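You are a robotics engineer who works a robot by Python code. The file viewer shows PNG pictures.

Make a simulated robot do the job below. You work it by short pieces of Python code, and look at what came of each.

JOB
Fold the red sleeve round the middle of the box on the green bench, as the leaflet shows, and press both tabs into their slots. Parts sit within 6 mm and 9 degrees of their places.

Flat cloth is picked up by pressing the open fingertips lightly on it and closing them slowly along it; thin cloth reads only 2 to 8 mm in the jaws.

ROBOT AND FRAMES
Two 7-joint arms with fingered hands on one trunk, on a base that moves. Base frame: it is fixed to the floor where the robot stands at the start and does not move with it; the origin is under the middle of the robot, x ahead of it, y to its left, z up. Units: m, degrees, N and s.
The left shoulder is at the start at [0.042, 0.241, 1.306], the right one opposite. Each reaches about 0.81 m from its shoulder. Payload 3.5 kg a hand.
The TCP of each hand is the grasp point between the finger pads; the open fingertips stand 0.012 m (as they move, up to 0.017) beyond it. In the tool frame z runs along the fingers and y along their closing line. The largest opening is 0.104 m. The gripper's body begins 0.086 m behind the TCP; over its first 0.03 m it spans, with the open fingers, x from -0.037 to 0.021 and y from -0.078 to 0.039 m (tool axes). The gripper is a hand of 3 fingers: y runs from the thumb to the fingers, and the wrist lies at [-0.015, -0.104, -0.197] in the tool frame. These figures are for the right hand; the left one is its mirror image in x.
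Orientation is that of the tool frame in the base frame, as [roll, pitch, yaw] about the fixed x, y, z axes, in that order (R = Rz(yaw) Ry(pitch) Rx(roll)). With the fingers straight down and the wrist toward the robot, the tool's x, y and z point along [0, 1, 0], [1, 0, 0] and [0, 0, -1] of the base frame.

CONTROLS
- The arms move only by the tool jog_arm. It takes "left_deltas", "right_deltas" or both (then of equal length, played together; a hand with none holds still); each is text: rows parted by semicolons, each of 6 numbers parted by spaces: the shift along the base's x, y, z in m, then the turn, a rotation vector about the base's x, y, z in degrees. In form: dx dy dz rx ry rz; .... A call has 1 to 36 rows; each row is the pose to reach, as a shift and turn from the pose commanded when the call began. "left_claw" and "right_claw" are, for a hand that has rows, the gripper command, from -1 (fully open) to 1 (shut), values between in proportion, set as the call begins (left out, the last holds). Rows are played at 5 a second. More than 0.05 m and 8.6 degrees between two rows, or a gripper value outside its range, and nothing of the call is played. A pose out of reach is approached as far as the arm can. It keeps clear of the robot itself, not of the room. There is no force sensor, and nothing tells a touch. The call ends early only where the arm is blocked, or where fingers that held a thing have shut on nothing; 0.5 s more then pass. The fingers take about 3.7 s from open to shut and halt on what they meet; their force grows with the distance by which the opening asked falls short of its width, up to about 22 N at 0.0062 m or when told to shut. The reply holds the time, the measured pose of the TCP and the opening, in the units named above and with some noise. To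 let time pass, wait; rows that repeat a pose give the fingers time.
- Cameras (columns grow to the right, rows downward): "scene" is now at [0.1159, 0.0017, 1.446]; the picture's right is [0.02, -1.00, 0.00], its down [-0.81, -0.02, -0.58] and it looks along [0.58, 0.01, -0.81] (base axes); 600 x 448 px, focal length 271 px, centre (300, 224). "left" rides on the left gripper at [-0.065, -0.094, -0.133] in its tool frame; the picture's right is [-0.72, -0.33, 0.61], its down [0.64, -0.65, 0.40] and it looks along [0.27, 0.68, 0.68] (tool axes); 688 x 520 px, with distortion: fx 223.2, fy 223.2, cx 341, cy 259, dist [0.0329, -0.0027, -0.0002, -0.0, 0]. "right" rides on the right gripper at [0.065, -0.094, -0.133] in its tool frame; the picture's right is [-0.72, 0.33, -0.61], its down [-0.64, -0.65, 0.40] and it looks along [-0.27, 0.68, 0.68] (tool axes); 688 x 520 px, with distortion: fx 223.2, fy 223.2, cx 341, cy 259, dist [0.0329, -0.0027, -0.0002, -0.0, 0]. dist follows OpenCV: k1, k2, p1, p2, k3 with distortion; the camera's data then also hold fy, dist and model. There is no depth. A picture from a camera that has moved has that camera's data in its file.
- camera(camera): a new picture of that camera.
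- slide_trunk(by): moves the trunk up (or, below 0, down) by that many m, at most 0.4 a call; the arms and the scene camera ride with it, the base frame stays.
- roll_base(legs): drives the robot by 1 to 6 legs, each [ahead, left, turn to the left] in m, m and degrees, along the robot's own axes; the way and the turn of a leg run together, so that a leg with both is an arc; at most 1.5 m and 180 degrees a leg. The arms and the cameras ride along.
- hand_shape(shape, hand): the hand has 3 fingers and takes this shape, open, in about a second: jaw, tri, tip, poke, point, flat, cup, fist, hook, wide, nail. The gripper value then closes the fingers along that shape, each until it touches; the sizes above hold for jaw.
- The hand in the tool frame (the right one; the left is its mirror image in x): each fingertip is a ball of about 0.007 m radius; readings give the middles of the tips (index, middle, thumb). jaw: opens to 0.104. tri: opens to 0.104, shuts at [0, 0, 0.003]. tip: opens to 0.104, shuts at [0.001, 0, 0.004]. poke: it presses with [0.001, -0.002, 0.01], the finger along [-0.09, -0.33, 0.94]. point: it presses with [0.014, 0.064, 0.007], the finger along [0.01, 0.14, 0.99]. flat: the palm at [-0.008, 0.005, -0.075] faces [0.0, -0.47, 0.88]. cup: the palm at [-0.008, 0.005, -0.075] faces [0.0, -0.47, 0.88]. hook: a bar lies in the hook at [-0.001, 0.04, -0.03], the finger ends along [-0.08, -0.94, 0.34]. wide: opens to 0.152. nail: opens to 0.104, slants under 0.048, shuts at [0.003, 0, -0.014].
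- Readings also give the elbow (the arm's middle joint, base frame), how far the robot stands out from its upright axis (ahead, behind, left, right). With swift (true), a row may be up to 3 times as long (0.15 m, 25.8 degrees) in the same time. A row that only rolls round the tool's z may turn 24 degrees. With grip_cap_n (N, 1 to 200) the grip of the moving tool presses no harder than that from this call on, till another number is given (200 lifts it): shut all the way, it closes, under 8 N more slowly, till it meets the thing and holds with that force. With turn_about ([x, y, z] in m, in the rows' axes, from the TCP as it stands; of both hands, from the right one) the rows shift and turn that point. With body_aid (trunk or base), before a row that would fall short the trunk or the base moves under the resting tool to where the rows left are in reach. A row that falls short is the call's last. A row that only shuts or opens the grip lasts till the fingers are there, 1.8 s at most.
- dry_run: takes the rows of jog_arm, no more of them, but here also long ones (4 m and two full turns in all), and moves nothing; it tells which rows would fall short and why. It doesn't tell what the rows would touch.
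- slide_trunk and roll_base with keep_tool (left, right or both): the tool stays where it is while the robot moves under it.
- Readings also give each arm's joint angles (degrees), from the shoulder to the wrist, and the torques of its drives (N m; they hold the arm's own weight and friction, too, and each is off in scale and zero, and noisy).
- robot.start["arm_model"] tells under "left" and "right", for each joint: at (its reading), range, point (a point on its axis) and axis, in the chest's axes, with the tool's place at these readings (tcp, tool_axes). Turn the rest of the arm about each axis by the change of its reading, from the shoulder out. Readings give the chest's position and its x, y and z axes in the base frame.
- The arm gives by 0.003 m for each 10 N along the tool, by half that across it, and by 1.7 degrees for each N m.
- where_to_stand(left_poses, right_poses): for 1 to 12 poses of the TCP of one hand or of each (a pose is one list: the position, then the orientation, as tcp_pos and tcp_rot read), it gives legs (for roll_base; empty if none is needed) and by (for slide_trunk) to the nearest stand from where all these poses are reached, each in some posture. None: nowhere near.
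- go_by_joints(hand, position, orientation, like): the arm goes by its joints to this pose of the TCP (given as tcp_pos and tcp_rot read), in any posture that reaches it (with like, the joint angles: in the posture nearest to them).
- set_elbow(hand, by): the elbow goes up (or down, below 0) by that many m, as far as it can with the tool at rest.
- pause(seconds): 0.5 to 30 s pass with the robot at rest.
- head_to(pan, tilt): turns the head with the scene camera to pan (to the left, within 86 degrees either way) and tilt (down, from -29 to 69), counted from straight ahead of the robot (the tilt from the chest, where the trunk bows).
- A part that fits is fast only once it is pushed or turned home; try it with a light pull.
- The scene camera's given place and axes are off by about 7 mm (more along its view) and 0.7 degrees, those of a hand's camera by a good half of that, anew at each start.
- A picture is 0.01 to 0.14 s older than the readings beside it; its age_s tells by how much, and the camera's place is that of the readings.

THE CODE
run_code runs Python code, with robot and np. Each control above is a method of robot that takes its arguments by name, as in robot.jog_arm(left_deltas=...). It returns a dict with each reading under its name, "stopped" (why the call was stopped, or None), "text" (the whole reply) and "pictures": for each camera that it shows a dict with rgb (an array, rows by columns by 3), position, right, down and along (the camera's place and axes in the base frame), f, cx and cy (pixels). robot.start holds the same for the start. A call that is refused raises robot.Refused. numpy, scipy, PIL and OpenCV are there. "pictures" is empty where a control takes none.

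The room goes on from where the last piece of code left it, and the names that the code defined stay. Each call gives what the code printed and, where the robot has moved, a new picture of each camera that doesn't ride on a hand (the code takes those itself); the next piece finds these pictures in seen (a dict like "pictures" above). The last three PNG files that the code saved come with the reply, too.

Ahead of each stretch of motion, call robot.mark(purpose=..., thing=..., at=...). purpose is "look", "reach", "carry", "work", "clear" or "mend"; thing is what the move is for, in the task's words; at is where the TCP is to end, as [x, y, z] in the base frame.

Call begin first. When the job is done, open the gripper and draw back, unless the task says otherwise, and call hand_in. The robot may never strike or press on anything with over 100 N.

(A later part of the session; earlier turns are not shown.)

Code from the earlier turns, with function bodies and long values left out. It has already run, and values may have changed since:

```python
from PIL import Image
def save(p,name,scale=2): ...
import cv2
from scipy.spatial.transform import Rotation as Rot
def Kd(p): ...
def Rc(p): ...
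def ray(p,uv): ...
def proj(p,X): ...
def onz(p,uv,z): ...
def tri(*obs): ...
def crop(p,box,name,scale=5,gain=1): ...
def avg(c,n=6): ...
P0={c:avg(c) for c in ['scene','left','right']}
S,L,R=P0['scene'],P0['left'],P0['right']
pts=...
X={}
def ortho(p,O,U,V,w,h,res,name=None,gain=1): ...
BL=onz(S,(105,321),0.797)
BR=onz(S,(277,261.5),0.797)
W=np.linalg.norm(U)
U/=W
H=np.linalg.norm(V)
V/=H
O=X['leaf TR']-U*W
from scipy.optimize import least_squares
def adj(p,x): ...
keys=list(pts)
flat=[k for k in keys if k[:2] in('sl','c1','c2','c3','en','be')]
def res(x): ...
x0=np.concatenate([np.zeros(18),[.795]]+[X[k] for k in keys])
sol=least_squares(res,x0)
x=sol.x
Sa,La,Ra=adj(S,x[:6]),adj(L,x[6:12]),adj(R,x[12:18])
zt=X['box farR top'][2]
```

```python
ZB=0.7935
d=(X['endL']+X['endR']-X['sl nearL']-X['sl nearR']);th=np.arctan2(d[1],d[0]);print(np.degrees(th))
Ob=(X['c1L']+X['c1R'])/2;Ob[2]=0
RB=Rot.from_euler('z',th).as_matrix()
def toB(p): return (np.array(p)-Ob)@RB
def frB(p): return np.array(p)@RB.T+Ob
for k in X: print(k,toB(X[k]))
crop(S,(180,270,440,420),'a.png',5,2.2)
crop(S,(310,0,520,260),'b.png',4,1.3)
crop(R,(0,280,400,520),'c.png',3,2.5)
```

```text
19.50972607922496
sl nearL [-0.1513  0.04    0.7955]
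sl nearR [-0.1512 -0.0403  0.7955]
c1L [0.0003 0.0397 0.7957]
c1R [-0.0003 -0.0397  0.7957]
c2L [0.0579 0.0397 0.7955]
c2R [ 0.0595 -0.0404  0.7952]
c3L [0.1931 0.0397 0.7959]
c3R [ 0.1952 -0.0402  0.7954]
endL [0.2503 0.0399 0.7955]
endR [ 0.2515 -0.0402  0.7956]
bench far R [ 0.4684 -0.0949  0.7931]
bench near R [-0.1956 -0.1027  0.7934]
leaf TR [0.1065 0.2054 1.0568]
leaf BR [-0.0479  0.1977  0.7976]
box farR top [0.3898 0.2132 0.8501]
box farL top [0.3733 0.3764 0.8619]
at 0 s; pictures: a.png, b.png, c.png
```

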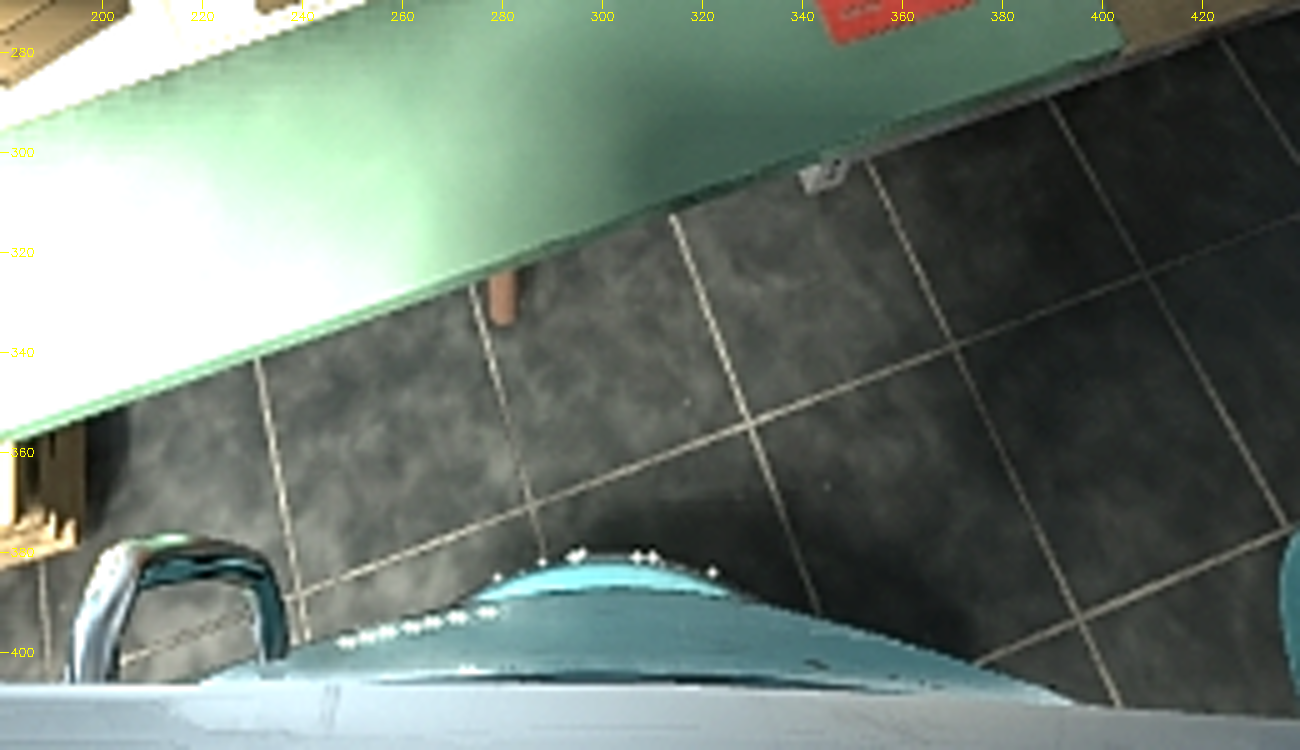

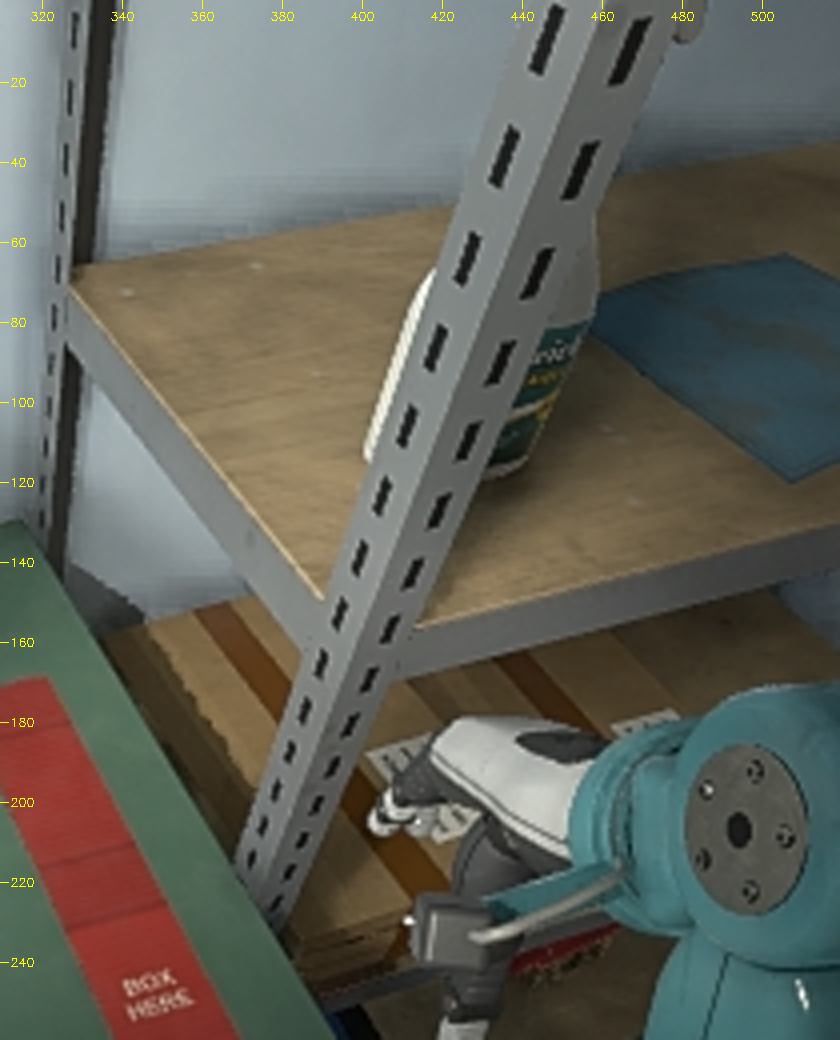

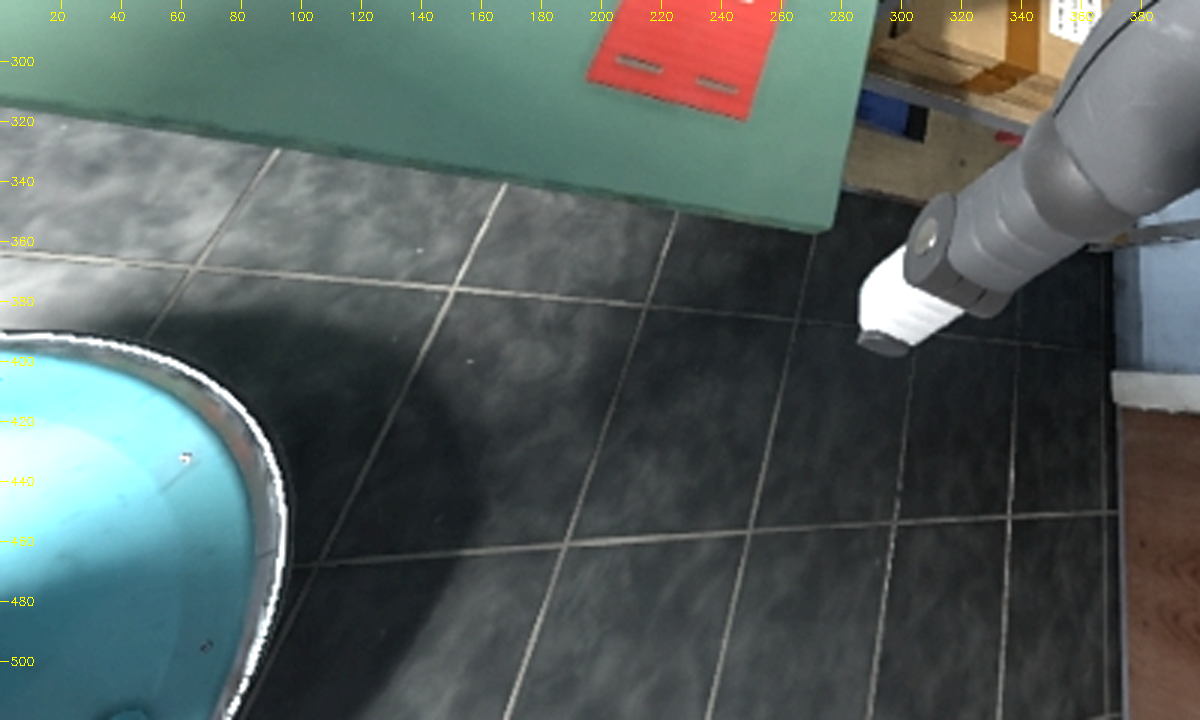

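```python
ol=[(0,391),(25,392),(50,396),(70,405),(85,420),(93,438),(95,460),(90,485),(77,518)]
for z in [0.15,0.25,0.35,0.5,0.7]:
    print(z,np.round([onz(Ra,uv,z)[:2] for uv in ol],3).tolist(), np.round([onz(Sa,uv,z)[:2] for uv in [(274,388),(301,380.5),(327,388)]],3).tolist())
print('leg foot',toB(onz(Sa,(280,334),0)),'post foot',toB(onz(Sa,(342,308),0)))
print('stack',[toB(onz(Sa,(196,379),z)) for z in (0,.1,.2)])
# post corner edge: plane intersection from scene and right
def vline(p,uv1,uv2):
    n=np.cross(ray(p,uv1),ray(p,uv2));return n/np.linalg.norm(n)
n1=vline(Sa,(460,0),(374,222)); n2=vline(Ra,(650,2),(294,272))
for z in (.8,1.2):
    A=np.array([n1[:2],n2[:2]]);b=[n1@Sa['position']-n1[2]*z,n2@Ra['position']-n2[2]*z]
    print('post',toB([*np.linalg.solve(A,b),z]))
Y,e=tri((Sa,(326.5,70)),(Ra,(375.5,84)),(La,(383,48)));print('shelf far corner',toB(Y),e)
print('robot',toB([0,0,0]))
print('bench near left',toB(onz(Sa,(94,386),ZB)))
print('leaf BL',toB(onz(Sa,(105,321),ZB)))
```

```text
0.15 [[0.215, 0.11], [0.228, 0.073], [0.238, 0.027], [0.237, -0.023], [0.223, -0.077], [0.199, -0.125], [0.166, -0.166], [0.127, -0.197], [0.077, -0.223]] [[0.211, 0.117], [0.241, 0.007], [0.218, -0.1]]
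0.25 [[0.222, 0.087], [0.235, 0.054], [0.244, 0.012], [0.243, -0.033], [0.23, -0.082], [0.208, -0.125], [0.179, -0.162], [0.143, -0.191], [0.098, -0.214]] [[0.204, 0.109], [0.232, 0.007], [0.21, -0.092]]
0.35 [[0.23, 0.064], [0.241, 0.034], [0.249, -0.003], [0.248, -0.043], [0.237, -0.087], [0.218, -0.125], [0.191, -0.159], [0.159, -0.184], [0.119, -0.205]] [[0.197, 0.1], [0.222, 0.007], [0.202, -0.084]]
0.5 [[0.242, 0.03], [0.251, 0.006], [0.257, -0.025], [0.257, -0.058], [0.247, -0.094], [0.231, -0.125], [0.21, -0.153], [0.184, -0.173], [0.15, -0.191]] [[0.186, 0.087], [0.208, 0.007], [0.191, -0.072]]
0.7 [[0.257, -0.015], [0.264, -0.033], [0.268, -0.054], [0.268, -0.078], [0.261, -0.103], [0.25, -0.125], [0.234, -0.145], [0.216, -0.16], [0.193, -0.172]] [[0.172, 0.07], [0.189, 0.006], [0.175, -0.056]]
leg foot [-0.0315  0.2366  0.    ] post foot [-0.0056 -0.1153  0.    ]
stack [array([-0.104 ,  0.6622,  0.    ]), array([-0.1238,  0.6331,  0.1   ]), array([-0.1436,  0.604 ,  0.2   ])]
post [ 0.0218 -0.1391  0.8   ]
post [ 0.0257 -0.1464  1.2   ]
shelf far corner [ 0.4388 -0.1158  1.0269] [array([0.8, 0.2]), array([-1.1, -0.1]), array([-0.8, -0.8])]
robot [-0.5033  0.2766  0.    ]
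bench near left [-0.2092  0.634   0.7935]
leaf BL [-0.0737  0.6244  0.7935]
at 0 s; pictures: none, as the robot has not moved
```

```python
AM=robot.start['arm_model']
def fk(side,q):
    m=AM[side];Rm=np.eye(3);t=np.zeros(3);P=[];A=[]
    for i in range(7):
        p=np.array(m['point'][i]);a=np.array(m['axis'][i]);a=a/np.linalg.norm(a)
        P.append(Rm@p+t);A.append(Rm@a)
        Ri=Rot.from_rotvec(a*np.radians(q[i]-m['at'][i])).as_matrix()
        t=t+Rm@(p-Ri@p);Rm=Rm@Ri
    return Rm@np.array(m['tcp'])+t,Rm@np.array(m['tool_axes']).T,np.array(P),np.array(A)
st=robot.start
CP=np.array(st['chest position']);CR=np.array(st['chest axes']).T
p,Rm,Pj,Aj=fk('left',st['left_joint angles']);print(CP+CR@p,CR@Rm,CP+CR@Pj[3])
p,Rm,Pj,Aj=fk('left',np.zeros(7));print(p,Rm,Pj,Aj)
def rpy(Rm): return Rot.from_matrix(Rm).as_euler('xyz',degrees=True)
def Rof(r): return Rot.from_euler('xyz',r,degrees=True).as_matrix()
def RZ(a): return Rot.from_euler('z',a,degrees=True).as_matrix()
def RY(a): return Rot.from_euler('y',a,degrees=True).as_matrix()
def RX(a): return Rot.from_euler('x',a,degrees=True).as_matrix()
D0=np.array([[0,1,0],[1,0,0],[0,0,-1.]]).T
def pose(pb,Rb): return [float(v) for v in list(frB(pb))+list(rpy(RB@Rb))]
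r=robot.where_to_stand(left_poses=[pose([.327,.294,.82],D0),pose([-.0675,0,.82],D0)]);print(r['text'])
r=robot.where_to_stand(right_poses=[pose([.327,.294,.82],D0),pose([-.0675,0,.82],D0)]);print(r['text'])
r=robot.dry_run(left_deltas="0.1 0 0 0 0 10; 0.2 0 0 0 0 19.5; 0.28 0.05 -0.28 0 0 19.5");print(r)
```

```text
[0.5004 0.2361 1.1047] [[ 0.0006  0.9999  0.0015]
 [ 1.     -0.0006 -0.0006]
 [-0.0006  0.0015 -0.9999]] [0.2324 0.333  1.0897]
[-0.0154  0.2255 -0.8003] [[ 0.      0.7986 -0.6018]
 [ 1.     -0.      0.0001]
 [ 0.     -0.6018 -0.7986]] [[ 0.02    0.1735  0.    ]
 [ 0.02    0.2405  0.    ]
 [ 0.02    0.2405 -0.0905]
 [ 0.0487  0.2406 -0.3016]
 [ 0.0199  0.2405 -0.3906]
 [ 0.0199  0.2405 -0.5799]
 [ 0.0199  0.2405 -0.6349]] [[ 0.     -1.      0.    ]
 [ 1.      0.      0.    ]
 [ 0.0001  0.      1.    ]
 [-0.     -1.     -0.    ]
 [ 0.     -0.      1.    ]
 [-0.0001 -1.     -0.0001]
 [ 0.     -0.0001  1.    ]]
legs: [[0.075, 0.0, 0.0], [0.0, 0.0, -15.0]]
by: -0.2
legs: [[0.15, 0.225, 0.0], [0.0, 0.0, 30.0]]
by: -0.1
{'stopped': None, 'text': 'left hand would fall short: row 3 (row 3: the arm is stretched; short by 0.205 m and 0.0 degrees; the last pose is in reach with the trunk moved by -0.3 m; with body_aid the robot looks for a place from which the rows are in reach)\nleft fingertips at the last pose, as now bent (base frame): [[0.837, 0.3, 0.821], [0.832, 0.317, 0.82], [0.724, 0.267, 0.822]]', 'left hand would fall short': 'row 3 (row 3: the arm is stretched; short by 0.205 m and 0.0 degrees; the last pose is in reach with the trunk moved by -0.3 m; with body_aid the robot looks for a place from which the rows are in reach)', 'left fingertips at the last pose, as now bent (base frame)': [[0.837, 0.3, 0.821], [0.832, 0.317, 0.82], [0.724, 0.267, 0.822]], 'pictures':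 {}}
at 0 s; pictures: scene
```

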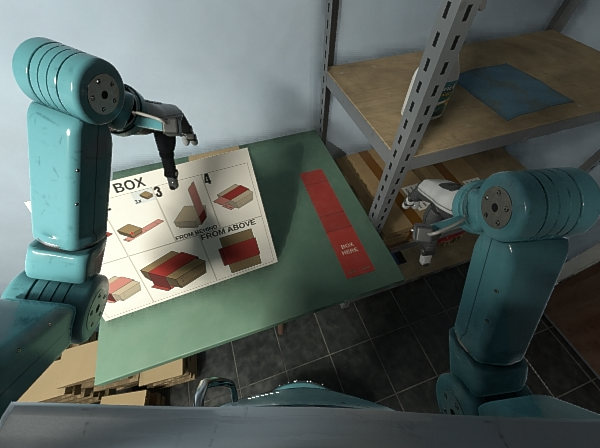

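```python
im=cv2.resize(S['rgb'],None,fx=2,fy=2,interpolation=cv2.INTER_CUBIC).copy()
for side in ['left','right']:
    p,Rm,Pj,Aj=fk(side,st[side+'_joint angles'])
    W_=CP+Pj@CR.T
    for Y,rad in [(W_[3],.05),(W_[4],.045),(W_[5],.045),((W_[4]+W_[5])/2,.045),(W_[6],.04),(P0[side]['position'],.025)]:
        uv=proj(Sa,Y)[0]; dd=(Y-Sa['position'])@Sa['along']
        v=(Y-Sa['position']);v/=np.linalg.norm(v);a=np.cross(v,[0,0,1]);a/=np.linalg.norm(a);b=np.cross(v,a)
        c=np.array([Y+rad*(a*np.cos(t)+b*np.sin(t)) for t in np.linspace(0,6.283,40)])
        cv2.polylines(im,[(proj(Sa,c)*2+.5).astype(np.int32)],True,(255,255,0),1)
        cv2.circle(im,tuple((uv*2+.5).astype(int)),3,(255,0,0),-1)
    for t in st[side+'_fingertips']:
        Y=np.array(st[side+'_tcp_pos'])+Rof(st[side+'_tcp_rot'])@t
        cv2.circle(im,tuple((proj(Sa,Y)[0]*2+.5).astype(int)),2,(255,0,0),-1)
Image.fromarray(im).save('a.png')
crop(R,(270,200,440,410),'b.png',6,1.6)
crop(L,(260,200,410,410),'c.png',6,1.6)
```

```text
at 0 s; pictures: a.png, b.png, c.png
```

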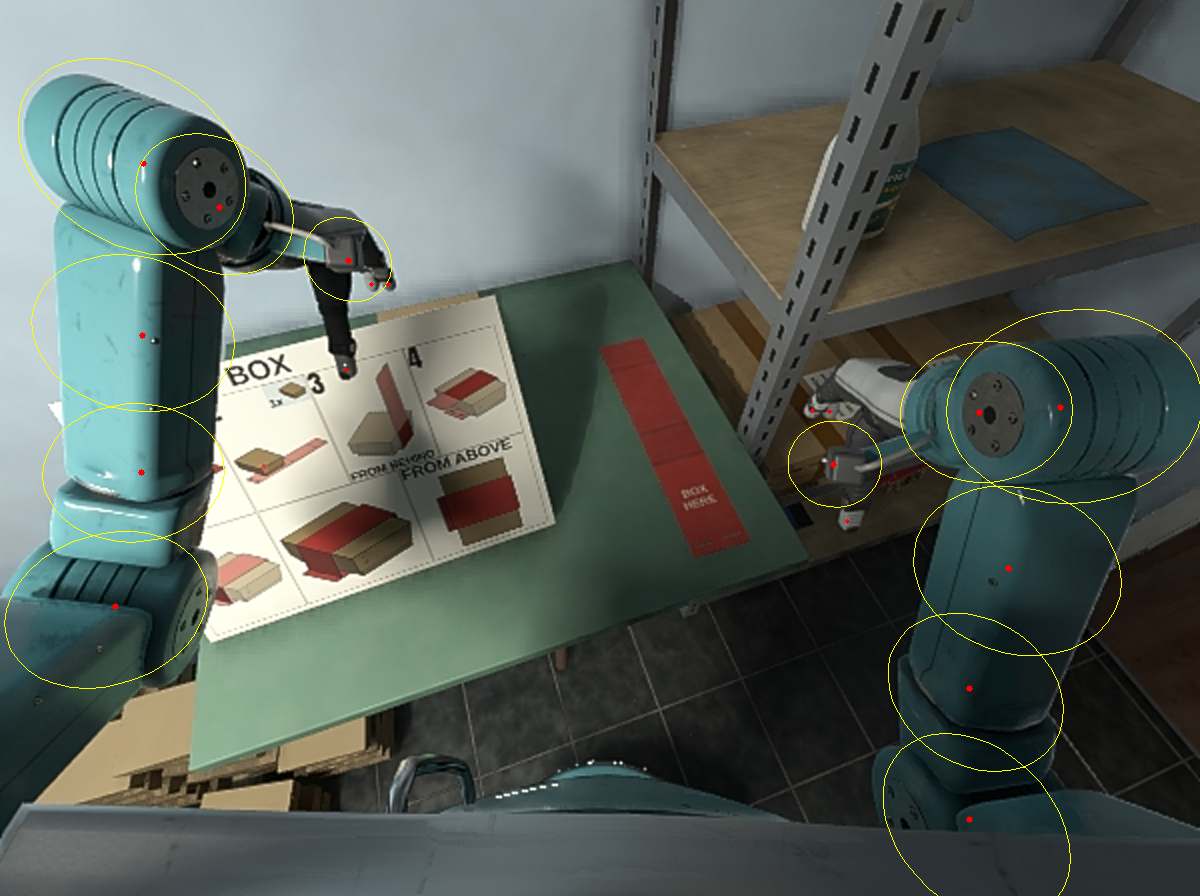

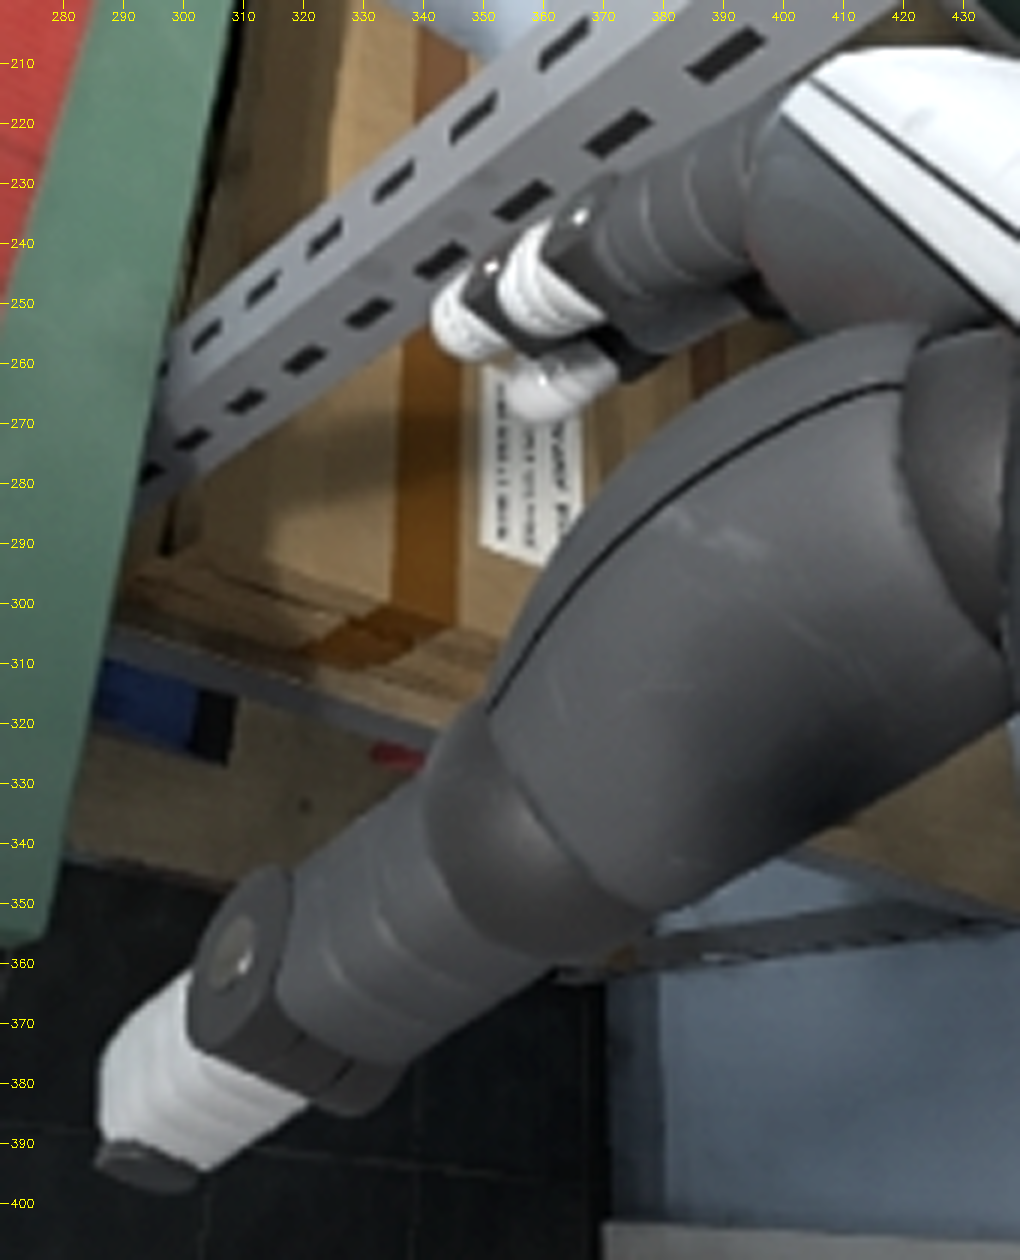

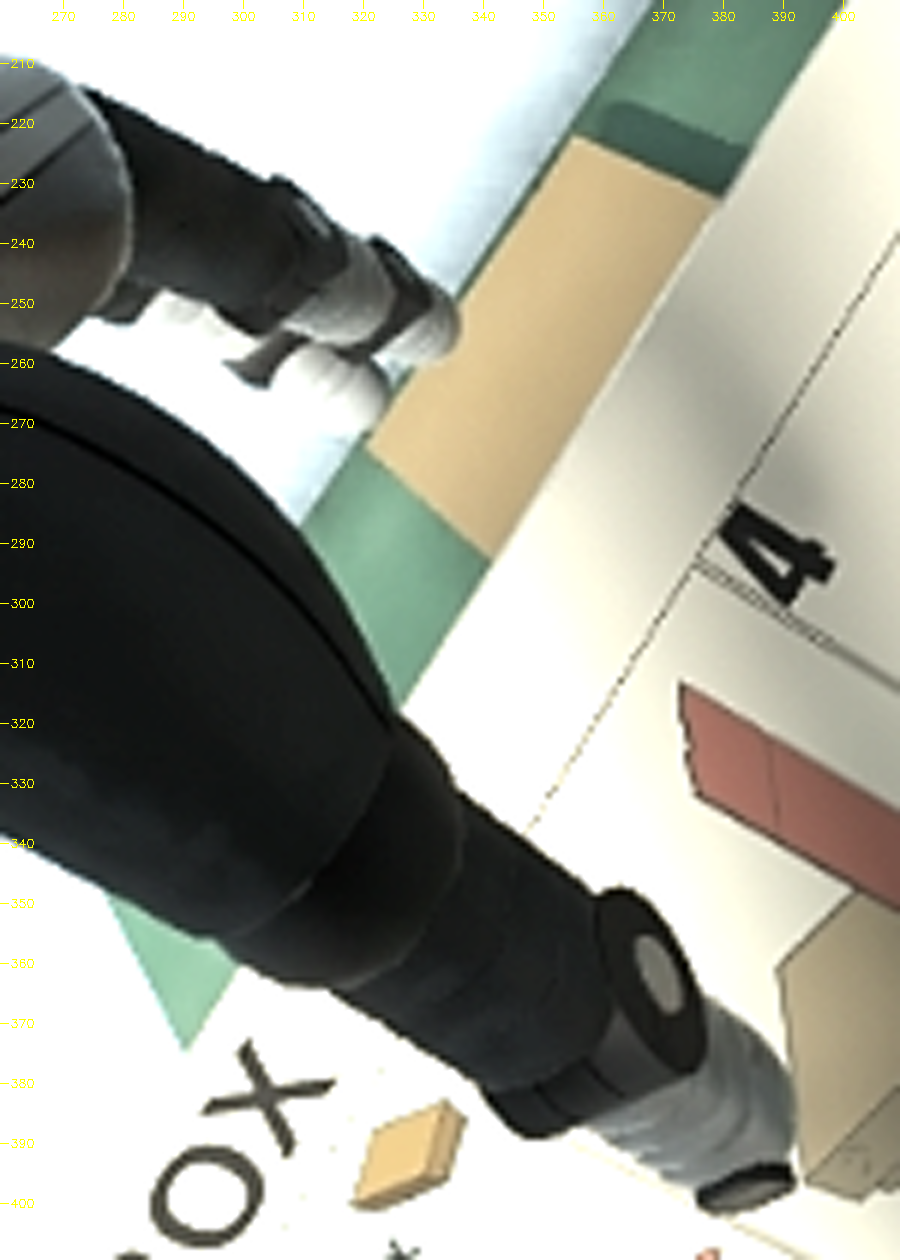

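```python
def chestB(u,v,psi,dz=0):
    return np.array([u,v,0])+RZ(psi)@np.array([.0221,0,1.3075+dz]), RZ(psi)@CR
def ik(side,ch,pb,Rb,q0,elb=None,w=1e-3):
    c,Cr=ch;pt=Cr.T@(np.array(pb)-c);Rt=Cr.T@Rb
    rg=np.array(AM[side]['range']);q=np.clip(np.array(q0,float),rg[:,0],rg[:,1])
    for it in range(60):
        p,Rm,Pj,Aj=fk(side,q)
        e=np.concatenate([pt-p,.2*Rot.from_matrix(Rt@Rm.T).as_rotvec()])
        J=np.vstack([np.cross(Aj,p-Pj).T,.2*Aj.T])
        Ji=J.T@np.linalg.inv(J@J.T+1e-5*np.eye(6));dq=Ji@e
        if elb is not None and it<45:
            Je=np.cross(Aj,Pj[3]-Pj).T;Je[:,3:]=0
            n=np.linalg.svd(J)[2][-1]
            ax=Pj[5]-Pj[1];ax/=np.linalg.norm(ax);r_=Pj[3]-Pj[1];r_-=ax*(r_@ax);t_=Cr.T@np.array(elb,float);t_-=ax*(t_@ax)
            ang=np.arctan2(np.cross(r_,t_)@ax,r_@t_);g=(np.cross(r_,Je@n)@ax)/(r_@r_)
            dq=dq+n*np.clip(ang*g/(g*g+.01),-.2,.2)
        m=np.abs(dq).max()
        if m>.3:dq*=.3/m
        q=np.clip(q+np.degrees(dq),rg[:,0],rg[:,1])
        if m<1e-4:break
    return q,np.linalg.norm(e)
def spheres(side,ch,q):
    c,Cr=ch;p,Rm,Pj,Aj=fk(side,q);Pj=c+Pj@Cr.T;p=c+Cr@p;Rm=Cr@Rm;s=1 if side=='right' else -1
    o=[('upper',Pj[1]+(Pj[3]-Pj[1])*t,.052) for t in np.linspace(0,1,8)]
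    o+=[('fore',Pj[4]+(Pj[5]-Pj[4])*t,.042) for t in np.linspace(-.3,1,10)]
    o+=[('wrist',Pj[5],.048),('w7',Pj[6],.04),('cam',p+Rm@[s*.065,-.094,-.133],.025),('palm',p+Rm@[-s*.008,-.03,-.1],.04),('palm',p+Rm@[-s*.005,.02,-.075],.03)]
    return o
LO=np.array([-.0479,.1977,.7935]);LU=np.array([-.0737+.0479,.6244-.1977,0]);LV=np.array([.1065,.2054,1.0568])-LO
def dbox(p,lo,hi): return np.linalg.norm(np.maximum(0,np.maximum(np.array(lo)-p,p-np.array(hi))))
def dobs(p):
    d=p-LO;a=np.clip(d@LU/(LU@LU),0,1);b=np.clip(d@LV/(LV@LV),0,1)
    return {'leaf':np.linalg.norm(d-a*LU-b*LV),'shelf':dbox(p,[0,-1.2,0],[.47,-.115,2]),'wall':.468-p[0],'bench':dbox(p,[-.2,-.1,.76],[.47,.64,ZB])}
def clear(side,ch,q):
    return min((round(d-r,3),n,k) for n,p,r in spheres(side,ch,q) for k,d in dobs(p).items())
out=[]
for psi in [-35,-50,-65]:
  for v0 in [0,.1,.2]:
    for tilt in [0,8]:
      for elb in [(0,1,0),(0,1,1),(0,.3,1)]:
        ch=chestB(-.41,v0,psi)
        q,e=ik('left',ch,[.327,.294,.822],RY(tilt)@D0,[50,60,-30,60,0,-30,0],elb)
        print(psi,v0,tilt,elb,np.round(q),round(e,4),clear('left',ch,q))
```

```text
-35 0 0 (0, 1, 0) [ 32.  60. -52.  44.  68. -23.  23.] 0.0 (np.float64(-0.007), 'fore', 'leaf')
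-35 0 0 (0, 1, 1) [  60.   62. -112.   44.   96.   -8.   31.] 0.0 (np.float64(0.02), 'fore', 'leaf')
-35 0 0 (0, 0.3, 1) [  71.   59. -139.   44.  164.   -2.  -20.] 0.0 (np.float64(0.029), 'fore', 'leaf')
-35 0 8 (0, 1, 0) [ 44.  55. -61.  28.  89. -32.   2.] 0.0 (np.float64(0.011), 'fore', 'leaf')
-35 0 8 (0, 1, 1) [  60.   56. -111.   28.  133.  -23.   -6.] 0.0 (np.float64(0.032), 'fore', 'leaf')
-35 0 8 (0, 0.3, 1) [  66.   53. -137.   28.  164.  -20.  -18.] 0.0 (np.float64(0.04), 'fore', 'leaf')
-35 0.1 0 (0, 1, 0) [ 38.  56. -57.  54.  43. -32.  51.] 0.0 (np.float64(-0.007), 'fore', 'leaf')
-35 0.1 0 (0, 1, 1) [  69.   56. -118.   54.   51.  -18.   81.] 0.0 (np.float64(0.029), 'fore', 'leaf')
-35 0.1 0 (0, 0.3, 1) [ 154.  101. -147.   95.   23.  -36.   80.] 0.3969 (np.float64(0.085), 'palm', 'wall')
-35 0.1 8 (0, 1, 0) [ 47.  52. -63.  42.  63. -36.  32.] 0.0 (np.float64(0.012), 'fore', 'leaf')
-35 0.1 8 (0, 1, 1) [  69.   52. -118.   42.   95.  -22.   38.] 0.0 (np.float64(0.046), 'fore', 'leaf')
-35 0.1 8 (0, 0.3, 1) [ 170.   71. -147.  131.  163.   -0.  -15.] 0.8051 (np.float64(0.114), 'palm', 'shelf')
-35 0.2 0 (0, 1, 0) [ 47.  46. -64.  52.  35. -39.  62.] 0.0 (np.float64(-0.005), 'fore', 'leaf')
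-35 0.2 0 (0, 1, 1) [  72.   45. -121.   52.   50.  -26.   88.] 0.0 (np.float64(0.034), 'fore', 'leaf')
-35 0.2 0 (0, 0.3, 1) [  81.   39. -147.   52.   55.  -18.  104.] 0.0001 (np.float64(0.043), 'fore', 'leaf')
-35 0.2 8 (0, 1, 0) [ 53.  42. -68.  41.  53. -41.  45.] 0.0 (np.float64(0.012), 'fore', 'leaf')
-35 0.2 8 (0, 1, 1) [  72.   41. -121.   41.   85.  -27.   54.] 0.0 (np.float64(0.048), 'fore', 'leaf')
-35 0.2 8 (0, 0.3, 1) [ 158.   50. -147.  128.  164.   19.  -15.] 0.6972 (np.float64(0.142), 'palm', 'shelf')
-50 0 0 (0, 1, 0) [-21.  64.   1.  54.  68. -20.  24.] 0.0 (np.float64(-0.002), 'fore', 'leaf')
-50 0 0 (0, 1, 1) [ -1.  79. -52.  54.  73.  -4.  51.] 0.0 (np.float64(0.029), 'fore', 'leaf')
-50 0 0 (0, 0.3, 1) [ 22.  80. -83.  54. -39.  -1. 172.] 0.0 (np.float64(0.036), 'fore', 'leaf')
-50 0 8 (0, 1, 0) [ -9.  66.  -9.  44.  84. -30.   7.] 0.0 (np.float64(0.016), 'fore', 'leaf')
-50 0 8 (0, 1, 1) [ 18.  77. -69.  44. 128. -16.  -3.] 0.0 (np.float64(0.048), 'fore', 'leaf')
-50 0 8 (0, 0.3, 1) [  44.   77. -110.   44.  164.  -12.  -25.] 0.0001 (np.float64(0.057), 'fore', 'leaf')
-50 0.1 0 (0, 1, 0) [-11.  64.  -8.  66.  39. -31.  55.] 0.0 (np.float64(-0.002), 'fore', 'leaf')
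-50 0.1 0 (0, 1, 1) [ 34.  79. -83.  66.  31. -18.  98.] 0.0 (np.float64(0.039), 'fore', 'leaf')
-50 0.1 0 (0, 0.3, 1) [  79.   74. -146.   66.    6.  -14.  142.] 0.0 (np.float64(0.052), 'fore', 'leaf')
-50 0.1 8 (0, 1, 0) [ -1.  65. -16.  59.  58. -36.  38.] 0.0 (np.float64(0.018), 'fore', 'leaf')
-50 0.1 8 (0, 1, 1) [ 45.  77. -94.  59.  76. -18.  55.] 0.0 (np.float64(0.06), 'fore', 'leaf')
-50 0.1 8 (0, 0.3, 1) [  79.   71. -147.   59.   88.   -6.   63.] 0.0001 (np.float64(0.07), 'palm', 'bench')
-50 0.2 0 (0, 1, 0) [  9.  61. -26.  69.  29. -41.  67.] 0.0 (np.float64(-0.001), 'fore', 'leaf')
-50 0.2 0 (0, 1, 1) [  59.   71. -106.   69.   33.  -29.  102.] 0.0 (np.float64(0.047), 'fore', 'leaf')
-50 0.2 0 (0, 0.3, 1) [  84.   63. -147.   69.   27.  -22.  128.] 0.0001 (np.float64(0.058), 'fore', 'leaf')
-50 0.2 8 (0, 1, 0) [ 18.  62. -33.  62.  46. -44.  53.] 0.0 (np.float64(0.019), 'fore', 'leaf')
-50 0.2 8 (0, 1, 1) [  64.   68. -111.   62.   62.  -26.   76.] 0.0 (np.float64(0.068), 'fore', 'leaf')
-50 0.2 8 (0, 0.3, 1) [  84.   62. -147.   62.   68.  -16.   89.] 0.0001 (np.float64(0.07), 'palm', 'bench')
-65 0 0 (0, 1, 0) [-30.  84. -57.  51. -91. -17. 172.] 0.2725 (np.float64(0.071), 'fore', 'leaf')
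-65 0 0 (0, 1, 1) [-30.  84. -57.  51. -92. -17. 172.] 0.2726 (np.float64(0.071), 'fore', 'leaf')
-65 0 0 (0, 0.3, 1) [-35.  83. -51.  51. -93. -16. 172.] 0.2727 (np.float64(0.07), 'fore', 'leaf')
-65 0 8 (0, 1, 0) [ 139.  126. -147.   42.  -90.   32.  172.] 0.0007 (np.float64(0.011), 'fore', 'leaf')
-65 0 8 (0, 1, 1) [  93.  104. -147.   55.   25.   14.  116.] 0.2334 (np.float64(0.023), 'palm', 'wall')
-65 0 8 (0, 0.3, 1) [  58.   83. -147.   50.  -98.  -15.  172.] 0.3322 (np.float64(0.067), 'palm', 'wall')
-65 0.1 0 (0, 1, 0) [-47.  53.  28.  69.  43. -26.  50.] 0.0 (np.float64(0.001), 'fore', 'leaf')
-65 0.1 0 (0, 1, 1) [-61.  71.  10.  69.  20. -14. 105.] 0.0 (np.float64(0.041), 'fore', 'leaf')
-65 0.1 0 (0, 0.3, 1) [-59.  85. -13.  69. -23. -14. 169.] 0.0 (np.float64(0.056), 'fore', 'leaf')
-65 0.1 8 (0, 1, 0) [-43.  56.  27.  62.  62. -32.  32.] 0.0001 (np.float64(0.021), 'fore', 'leaf')
-65 0.1 8 (0, 1, 1) [-56.  74.   6.  62.  78. -14.  49.] 0.0 (np.float64(0.062), 'fore', 'leaf')
-65 0.1 8 (0, 0.3, 1) [-37.  86. -35.  62.  -8.  -0. 157.] 0.0 (np.float64(0.07), 'palm', 'bench')
-65 0.2 0 (0, 1, 0) [-35.  56.  18.  76.  29. -38.  67.] 0.0 (np.float64(0.004), 'fore', 'leaf')
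-65 0.2 0 (0, 1, 1) [-40.  78.  -8.  76.  23. -27. 107.] 0.0 (np.float64(0.05), 'fore', 'leaf')
-65 0.2 0 (0, 0.3, 1) [  79.   85. -147.   76.    8.  -22.  146.] 0.0001 (np.float64(0.063), 'fore', 'leaf')
-65 0.2 8 (0, 1, 0) [-31.  59.  17.  70.  46. -41.  52.] 0.0 (np.float64(0.022), 'fore', 'leaf')
-65 0.2 8 (0, 1, 1) [-31.  80. -16.  70.  54. -23.  80.] 0.0 (np.float64(0.07), 'palm', 'bench')
-65 0.2 8 (0, 0.3, 1) [  79.   84. -145.   70.   43.  -12.  110.] 0.0 (np.float64(0.07), 'palm', 'bench')
at 0 s; pictures: none, as the robot has not moved
```

```python
def ikm(side,ch,pb,Rb,elb):
    s=1 if side=='left' else -1
    best=None
    for q0 in ([40,40,-30,60,30,-40,40],[50,20,0,60,0,-50,0],[0,60,0,60,50,-40,40],[40,40,30,60,-30,-40,-40],[0,60,0,60,-50,-40,-40]):
        q,e=ik(side,ch,pb,Rb,q0,elb)
        if best is None or e<best[1]:best=(q,e)
        if e<5e-4:break
    return best
print(fk('right',np.zeros(7))[3])
for side,psis,v0s,elbs in [('left',[-35,-55],[-.15,0],[(0,1,-1),(0,1,0)]),('right',[25,45],[.25,.35],[(0,-1,-1),(0,-1,0)])]:
  for psi in psis:
   for v0 in v0s:
    for roll in [15,30,40]:
      o=[]
      for elb in elbs:
        ch=chestB(-.40,v0,psi)
        q,e=ikm(side,ch,[.327,.29,.822],RX(roll)@RY(4)@D0,elb)
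        c=clear(side,ch,q);o+=[np.round(q),round(e,3),float(c[0]),c[1],c[2]]
      print(side,psi,v0,roll,*o)
```

```text
[[ 0.     -1.      0.    ]
 [-1.      0.      0.0001]
 [-0.0001  0.0001 -1.    ]
 [-0.0001 -1.     -0.0001]
 [-0.0002  0.0002 -1.    ]
 [-0.0001 -1.     -0.0001]
 [-0.      0.0001 -1.    ]]
left -35 -0.15 15 [ 25.  53. -11.  26.  50. -33. -10.] 0.013 -0.024 fore leaf [ 31.  50.  -2.  19.  45. -32. -19.] 0.016 -0.024 fore leaf
left -35 -0.15 30 [ 32.  47.  -6.  21.  13. -31.   6.] 0.0 -0.012 fore leaf [ 39.  54. -58.  21.  45. -26.  22.] 0.0 -0.007 fore leaf
left -35 -0.15 40 [ 35.  44. -11.  18.  -7. -32.  21.] 0.0 0.013 fore leaf [ 41.  49. -60.  18.  26. -31.  35.] 0.0 0.009 fore leaf
left -35 0 15 [ 23.  43.  -5.  50.  19. -48.  19.] 0.0 -0.037 fore leaf [ 36.  58. -55.  50.  40. -39.  43.] 0.0 -0.0 fore leaf
left -35 0 30 [ 27.  39. -12.  48.  -1. -54.  27.] 0.0 -0.03 fore leaf [ 40.  52. -59.  48.  24. -51.  48.] 0.0 -0.01 fore leaf
left -35 0 40 [ 32.  36. -17.  41. -12. -57.  31.] 0.0 -0.035 fore leaf [ 43.  46. -62.  41.  15. -56.  48.] 0.0 -0.024 fore leaf
left -55 -0.15 15 [-10.  55.  44.  18.  60. -30. -36.] 0.003 -0.012 fore leaf [ -2.  59.  37.   5.  71. -28. -48.] 0.004 0.003 fore leaf
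left -55 -0.15 30 [-13.  48.  45.  36.  18. -33.  -3.] 0.0 -0.006 fore leaf [-24.  61.   4.  36.  41. -24.  27.] 0.0 -0.001 fore leaf
left -55 -0.15 40 [-11.  46.  39.  39.  -2. -35.  13.] 0.0 0.015 fore leaf [-19.  60.  -1.  39.  20. -32.  42.] 0.0 0.006 fore leaf
left -55 0 15 [-16.  41.  40.  63.  22. -49.  13.] 0.0 -0.037 fore leaf [-32.  62.  12.  63.  38. -36.  45.] 0.0 0.006 fore leaf
left -55 0 30 [-11.  41.  31.  64.   2. -55.  23.] 0.0 -0.03 fore leaf [-21.  61.   1.  64.  20. -50.  52.] 0.0 -0.003 fore leaf
left -55 0 40 [ -7.  40.  25.  62. -10. -59.  27.] 0.0 -0.037 fore leaf [-11.  60.  -8.  62.  12. -59.  52.] 0.0 -0.016 fore leaf
right 25 0.25 15 [ 56.  14. -54.  26.  37. -33.  47.] 0.019 -0.002 fore leaf [ 62.  10. -79.  10.  72. -24.  35.] 0.027 -0.005 fore leaf
right 25 0.25 30 [ 56.  12. -48.  11.  84. -21.   3.] 0.028 0.02 fore leaf [ 56.  12. -58.  11.  98. -21.  -0.] 0.036 0.023 fore leaf
right 25 0.25 40 [ 48.  16. -38.  24.  92. -22.  -4.] 0.048 0.041 fore leaf [ 49.  16. -40.  23.  92. -21.  -4.] 0.043 0.043 fore leaf
right 25 0.35 15 [ 53.  21. -35.  22.  47. -32.  19.] 0.0 -0.018 fore leaf [ 60.  25. -76.  22.  80. -25.  26.] 0.0 -0.002 fore leaf
right 25 0.35 30 [ 48.  26. -40.  26.  84. -28.  -0.] 0.014 0.015 fore leaf [ 50.  22. -28.  20.  76. -31.  -6.] 0.016 0.005 fore leaf
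right 25 0.35 40 [  58.   20. -136.    2. -143.  -36.  -38.] 0.03 0.006 fore leaf [  60.   24. -119.    8. -158.  -32.  -41.] 0.027 0.019 fore leaf
right 45 0.25 15 [ 27.  35. -12.  57.  26. -45.  45.] 0.0 0.024 fore leaf [ 39.  49. -53.  57.  40. -35.  69.] 0.0 0.042 fore leaf
right 45 0.25 30 [ 22.  36.  -8.  54.  49. -33.  32.] 0.0 0.056 fore leaf [ 33.  51. -49.  54.  60. -18.  56.] 0.0 0.06 palm bench
right 45 0.25 40 [ 21.  37.  -7.  48.  76. -26.  11.] 0.0 0.052 palm bench [ 31.  50. -48.  48. 113. -11.   8.] 0.0 0.052 palm bench
right 45 0.35 15 [ 13.  40.   1.  63.  36. -44.  33.] 0.0 0.004 fore leaf [ 23.  59. -41.  63.  49. -30.  59.] 0.0 0.029 fore leaf
right 45 0.35 30 [ 11.  41.   5.  56.  65. -35.  14.] 0.0 0.033 fore leaf [ 19.  59. -38.  56.  92. -16.  23.] 0.0 0.05 fore leaf
right 45 0.35 40 [ 12.  42.   4.  47.  92. -33.  -8.] 0.0 0.047 fore leaf [ 19.  56. -39.  47. 146. -18. -27.] 0.0 0.052 palm bench
at 0 s; pictures: none, as the robot has not moved
```

```python
def fmt(c): return f"{c[0]:.3f} {c[1]}/{c[2]}"
def tcpB(side,ch,q):
    p,Rm,Pj,_=fk(side,q);return ch[0]+ch[1]@p,ch[0]+ch[1]@Pj[3]
qs=np.array(st['left_joint angles'])
for (u0,v0,psi) in [(-.41,.2,-50),(-.41,.15,-48)]:
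    ch=chestB(u0,v0,psi);Rg=RY(5)@D0
    print('==',u0,v0,psi,fmt(clear('left',ch,qs)),tcpB('left',ch,qs))
    qh,e=ikm('left',ch,[.327,.294,.94],Rg,(0,1,.9));print(qh,e)
    for t in np.linspace(0,1,9):
        q=qs+(qh-qs)*t;print('  j',*tcpB('left',ch,q),fmt(clear('left',ch,q)))
    q=qh
    for pb in [[.327,.294,.88],[.327,.294,.822],[.327,.294,.88],[.327,.25,.94],[.32,.15,.95],[.28,.07,.95],[.2,.03,.95],[.1,.02,.93],[0,0,.9],[-.0675,0,.86],[-.0675,0,.824]]:
        q,e=ik('left',ch,pb,Rg,q);print('  c',pb,np.round(q),round(e,4),tcpB('left',ch,q)[1],fmt(clear('left',ch,q)))
    for roll in [0,20,35]:
      for elb in [(0,1,-1),(0,1,0),(0,1,1)]:
        Rp=RY(-roll)@RZ(-90)@D0
        q,e=ikm('left',ch,[.17,0,.8],Rp,elb);print('  pinch',roll,elb,np.round(q),round(e,4),fmt(clear('left',ch,q)))
```

```text
== -0.41 0.2 -50 0.042 palm/shelf (array([ 0.0927, -0.0314,  1.1047]), array([-0.0053,  0.2362,  1.0897]))
[ 114.3906   81.5439 -147.       84.7329   58.002   -39.0813   77.1681] 9.77273630171226e-05
  j [ 0.0927 -0.0314  1.1047] [-0.0053  0.2362  1.0897] 0.042 palm/shelf
  j [ 0.0913 -0.0736  1.119 ] [0.033  0.239  1.1299] -0.002 palm/shelf
  j [ 0.102  -0.0902  1.1091] [0.0632 0.2508 1.1719] -0.021 palm/shelf
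  j [ 0.1335 -0.0797  1.0844] [0.085  0.2718 1.2129] -0.014 palm/shelf
  j [ 0.1832 -0.0417  1.0553] [0.0981 0.3013 1.2498] 0.020 palm/shelf
  j [0.2401 0.0222 1.0283] [0.1026 0.338  1.2799] 0.083 palm/shelf
  j [0.2902 0.1061 1.0032] [0.0987 0.3794 1.3005] 0.131 w7/leaf
  j [0.3214 0.2008 0.9756] [0.0872 0.4223 1.3093] 0.096 palm/wall
  j [0.327  0.294  0.9401] [0.0695 0.4632 1.3052] 0.085 palm/wall
  c [0.327, 0.294, 0.88] [  99.   72. -147.   76.   54.  -27.   92.] 0.0001 [0.0873 0.421  1.2916] 0.085 palm/wall
  c [0.327, 0.294, 0.822] [  83.   63. -145.   65.   49.  -18.  105.] 0.0 [0.0942 0.3804 1.2555] 0.071 fore/leaf
  c [0.327, 0.294, 0.88] [  99.   72. -147.   76.   54.  -27.   92.] 0.0001 [0.0873 0.421  1.2916] 0.085 palm/wall
  c [0.327, 0.25, 0.94] [ 111.   74. -147.   84.   59.  -39.   84.] 0.0 [0.0857 0.4263 1.3144] 0.085 palm/wall
  c [0.32, 0.15, 0.95] [ 107.   58. -143.   79.   65.  -43.   92.] 0.0 [0.1027 0.3466 1.3241] 0.092 palm/wall
  c [0.28, 0.07, 0.95] [ 104.   47. -140.   80.   66.  -49.  101.] 0.0 [0.1016 0.288  1.3253] 0.095 cam/shelf
  c [0.2, 0.03, 0.95] [ 106.   41. -139.   92.   61.  -58.  117.] 0.0 [0.0962 0.2593 1.3349] 0.055 cam/shelf
  c [0.1, 0.02, 0.93] [ 103.   35. -138.  106.   56.  -67.  136.] 0.0 [0.0874 0.2252 1.3271] 0.045 cam/shelf
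  c [0, 0, 0.9] [  95.   22. -134.  109.   55.  -76.  152.] 0.0 [0.0582 0.1624 1.2942] 0.071 cam/shelf
  c [-0.0675, 0, 0.86] [  87.   12. -133.  107.   53.  -81.  161.] 0.0 [0.0244 0.1252 1.2506] 0.097 palm/shelf
  c [-0.0675, 0, 0.824] [  82.   11. -135.  100.   51.  -78.  161.] 0.0 [0.0144 0.1231 1.2249] 0.074 palm/bench
  pinch 0 (0, 1, -1) [ 30.  27. -16.  56.  61. -54. -55.] 0.0 -0.035 fore/leaf
  pinch 0 (0, 1, 0) [ 40.  39. -52.  56.  86. -39. -49.] 0.0 -0.037 fore/leaf
  pinch 0 (0, 1, 1) [  68.   42. -115.   56.  153.  -17.  -73.] 0.0 0.014 fore/leaf
  pinch 20 (0, 1, -1) [ 18.  25. -15.  74.  36. -43. -45.] 0.0 -0.024 fore/leaf
  pinch 20 (0, 1, 0) [ 28.  40. -45.  74.  40. -32. -20.] 0.0 -0.039 fore/leaf
  pinch 20 (0, 1, 1) [  67.   45. -113.   74.   10.  -15.   55.] 0.0 -0.014 fore/leaf
  pinch 35 (0, 1, -1) [ 12.  22. -16.  80.  13. -35. -35.] 0.0 -0.003 fore/leaf
  pinch 35 (0, 1, 0) [ 21.  36. -42.  80.   5. -32.  -2.] 0.0 -0.017 fore/leaf
  pinch 35 (0, 1, 1) [  59.   45. -107.   80.  -11.  -33.   59.] 0.0 -0.018 fore/leaf
== -0.41 0.15 -48 0.010 palm/shelf (array([ 0.1005, -0.0637,  1.1047]), array([-0.0068,  0.2003,  1.0897]))
[ 115.8135   85.3692 -147.       83.1141   60.1681  -37.0163   68.8349] 7.542660249283338e-05
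  j [ 0.1005 -0.0637  1.1047] [-0.0068  0.2003  1.0897] 0.010 palm/shelf
  j [ 0.1042 -0.1041  1.1196] [0.0329 0.2061 1.1313] -0.030 palm/shelf
  j [ 0.12   -0.1177  1.1105] [0.0634 0.2211 1.1748] -0.030 palm/shelf
  j [ 0.1559 -0.1024  1.0872] [0.0843 0.2455 1.217 ] -0.030 palm/shelf
  j [ 0.2079 -0.0577  1.0603] [0.0953 0.2784 1.2544] 0.002 palm/shelf
  j [0.2636 0.0134 1.0351] [0.0965 0.318  1.2839] 0.073 palm/shelf
  j [0.3085 0.1037 1.0104] [0.0885 0.3616 1.3025] 0.117 palm/wall
  j [0.3314 0.2019 0.9806] [0.0724 0.4055 1.3079] 0.086 palm/wall
  j [0.327 0.294 0.94 ] [0.0502 0.4456 1.2992] 0.085 palm/wall
  c [0.327, 0.294, 0.88] [  98.   75. -147.   75.   57.  -23.   85.] 0.0001 [0.0733 0.4024 1.29  ] 0.085 palm/wall
  c [0.327, 0.294, 0.822] [  81.   66. -145.   63.   50.  -14.  101.] 0.0 [0.0841 0.3606 1.2541] 0.068 fore/leaf
  c [0.327, 0.294, 0.88] [  98.   75. -147.   75.   57.  -23.   85.] 0.0001 [0.0733 0.4024 1.29  ] 0.085 palm/wall
  c [0.327, 0.25, 0.94] [ 113.   78. -147.   83.   60.  -37.   77.] 0.0 [0.0686 0.4136 1.3094] 0.085 palm/wall
  c [0.32, 0.15, 0.95] [ 109.   63. -144.   82.   63.  -42.   89.] 0.0 [0.0933 0.3398 1.3237] 0.092 palm/wall
  c [0.28, 0.07, 0.95] [ 106.   52. -141.   85.   62.  -48.  101.] 0.0 [0.099  0.2846 1.3278] 0.095 cam/shelf
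  c [0.2, 0.03, 0.95] [ 107.   47. -140.   99.   56.  -58.  117.] 0.0 [0.0977 0.259  1.3354] 0.055 cam/shelf
  c [0.1, 0.02, 0.93] [ 103.   41. -139.  113.   49.  -69.  137.] 0.0 [0.0943 0.2252 1.3242] 0.045 cam/shelf
  c [0, 0, 0.9] [  94.   28. -134.  117.   49.  -80.  153.] 0.0 [0.0728 0.1561 1.2872] 0.071 cam/shelf
  c [-0.0675, 0, 0.86] [  84.   18. -133.  115.   47.  -85.  163.] 0.0 [0.0416 0.1142 1.2391] 0.097 palm/shelf
  c [-0.0675, 0, 0.824] [  79.   16. -135.  109.   44.  -82.  163.] 0.0 [0.0319 0.1119 1.2147] 0.074 palm/bench
  pinch 0 (0, 1, -1) [ 24.  29. -14.  62.  63. -56. -57.] 0.0 -0.036 fore/leaf
  pinch 0 (0, 1, 0) [ 35.  44. -50.  62.  88. -39. -51.] 0.0 -0.038 fore/leaf
  pinch 0 (0, 1, 1) [  68.   47. -115.   62.  152.  -17.  -77.] 0.0 0.016 fore/leaf
  pinch 20 (0, 1, -1) [ 12.  28. -12.  80.  40. -44. -48.] 0.0 -0.020 fore/leaf
  pinch 20 (0, 1, 0) [ 23.  44. -43.  80.  43. -30. -23.] 0.0 -0.036 fore/leaf
  pinch 20 (0, 1, 1) [  64.   51. -111.   80.    4.  -15.   55.] 0.0 -0.014 fore/leaf
  pinch 35 (0, 1, -1) [  6.  25. -14.  85.  18. -34. -39.] 0.0 0.000 fore/leaf
  pinch 35 (0, 1, 0) [ 16.  41. -40.  85.   7. -30.  -3.] 0.0 -0.013 fore/leaf
  pinch 35 (0, 1, 1) [  55.   50. -104.   85.  -15.  -32.   59.] 0.0 -0.016 fore/leaf
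at 0 s; pictures: none, as the robot has not moved
```

```python
def L3(p): return [round(float(v),4) for v in p]
STATE={}
def upd(r,show=True):
    STATE.update({k:v for k,v in r.items() if k not in('pictures','text')})
    if r.get('stopped'): print('STOPPED',r['stopped'])
    if show: report()
    return r
def chNow(): return toB(STATE['chest position']),RB.T@np.array(STATE['chest axes']).T
def cur(side): return toB(STATE[side+'_tcp_pos']),RB.T@Rof(STATE[side+'_tcp_rot'])
def tips(side):
    p,Rm=cur(side);return p+np.array(STATE[side+'_fingertips'])@Rm.T
def report(sides=('left','right')):
    b=STATE['robot x, y, heading'];print('t',STATE['time'],'base',toB([b[0],b[1],0])[:2],round(b[2]-np.degrees(th),1),'chest',chNow()[0])
    for s in sides:
        p,Rm=cur(s);print(s,'tcp',p,'y',np.round(Rm[:,1],3),'z',np.round(Rm[:,2],3),'w',STATE[s+'_width'],'\n   q',STATE[s+'_joint angles'],'tau',STATE[s+'_joint torques'],'\n   elbow',toB(STATE[s+'_elbow']),fmt(clear(s,chNow(),STATE[s+'_joint angles'])),'tips',np.round(tips(s),4).tolist())
upd(robot.start,False)
robot.mark(purpose='reach',thing='box',at=L3(frB([.327,.294,.822])))
r=upd(robot.roll_base(legs=[[0.11,0.007,-30.5]]));print(r['text'])
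r=upd(robot.head_to(pan=42,tilt=48),False)
```

```text
t 2.0 base [-0.407   0.2249] -50.5 chest [-0.396   0.204   1.3061]
left tcp [ 0.0896 -0.0148  1.1039] y [ 0.635 -0.773 -0.   ] z [-0.  0. -1.] w 0.1036 
   q [39.2, 19.0, -11.6, 116.7, 19.6, -110.3, 19.6] tau [11.38, 2.2, 2.38, 3.45, -0.22, 0.66, -0.02] 
   elbow [-0.0039  0.256   1.0875] 0.056 fore/leaf tips [[0.1212, -0.0629, 1.1005], [0.1357, -0.0531, 1.0994], [0.0517, 0.0311, 1.1022]]
right tcp [-0.3084 -0.2008  1.0522] y [ 0.636 -0.772  0.   ] z [-0.001 -0.001 -1.   ] w 0.1036 
   q [15.4, -0.6, -8.6, 140.0, -4.5, -115.2, 5.7] tau [6.67, -0.43, 0.16, 3.23, -0.08, 0.67, 0.03] 
   elbow [-0.5051 -0.0323  1.0175] 0.270 palm/shelf tips [[-0.2671, -0.2422, 1.0499], [-0.2797, -0.2533, 1.0481], [-0.3458, -0.1553, 1.0496]]
time: 2.0
left_tcp_pos: [0.6561, -0.0766, 1.1039]
left_tcp_rot: [-180.0, 0.0, 58.9]
left_width: 0.1036
left_shape: jaw
left_fingertips: [[-0.0061, 0.0573, 0.0034], [0.0113, 0.0589, 0.0045], [-0.0002, -0.0595, 0.0017]]
left_joint angles: [39.2, 19.0, -11.6, 116.7, 19.6, -110.3, 19.6]
left_joint torques: [11.38, 2.2, 2.38, 3.45, -0.22, 0.66, -0.02]
left_elbow: [0.4776, 0.1474, 1.0875]
right_tcp_pos: [0.3431, -0.3849, 1.0522]
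right_tcp_rot: [180.0, 0.1, 59.0]
right_width: 0.1036
right_shape: jaw
right_fingertips: [[0.0055, 0.0582, 0.0023], [-0.0112, 0.0588, 0.0041], [0.0001, -0.0589, 0.0026]]
right_joint angles: [15.4, -0.6, -8.6, 140.0, -4.5, -115.2, 5.7]
right_joint torques: [6.67, -0.43, 0.16, 3.23, -0.08, 0.67, 0.03]
right_elbow: [0.1014, -0.2917, 1.0175]
trunk travel left (down, up): [-0.401, 0.353]
robot x, y, heading: [0.108, -0.0165, -31.0]
stands out: [0.575, 0.24, 0.397, 0.294]
chest position: [0.1253, -0.0326, 1.3061]
chest axes: [[0.855, -0.515, -0.0604], [0.516, 0.8566, 0.0001], [0.0517, -0.0312, 0.9982]]
head pan, tilt: [1.2, 54.3]
at 3 s; pictures: scene
```

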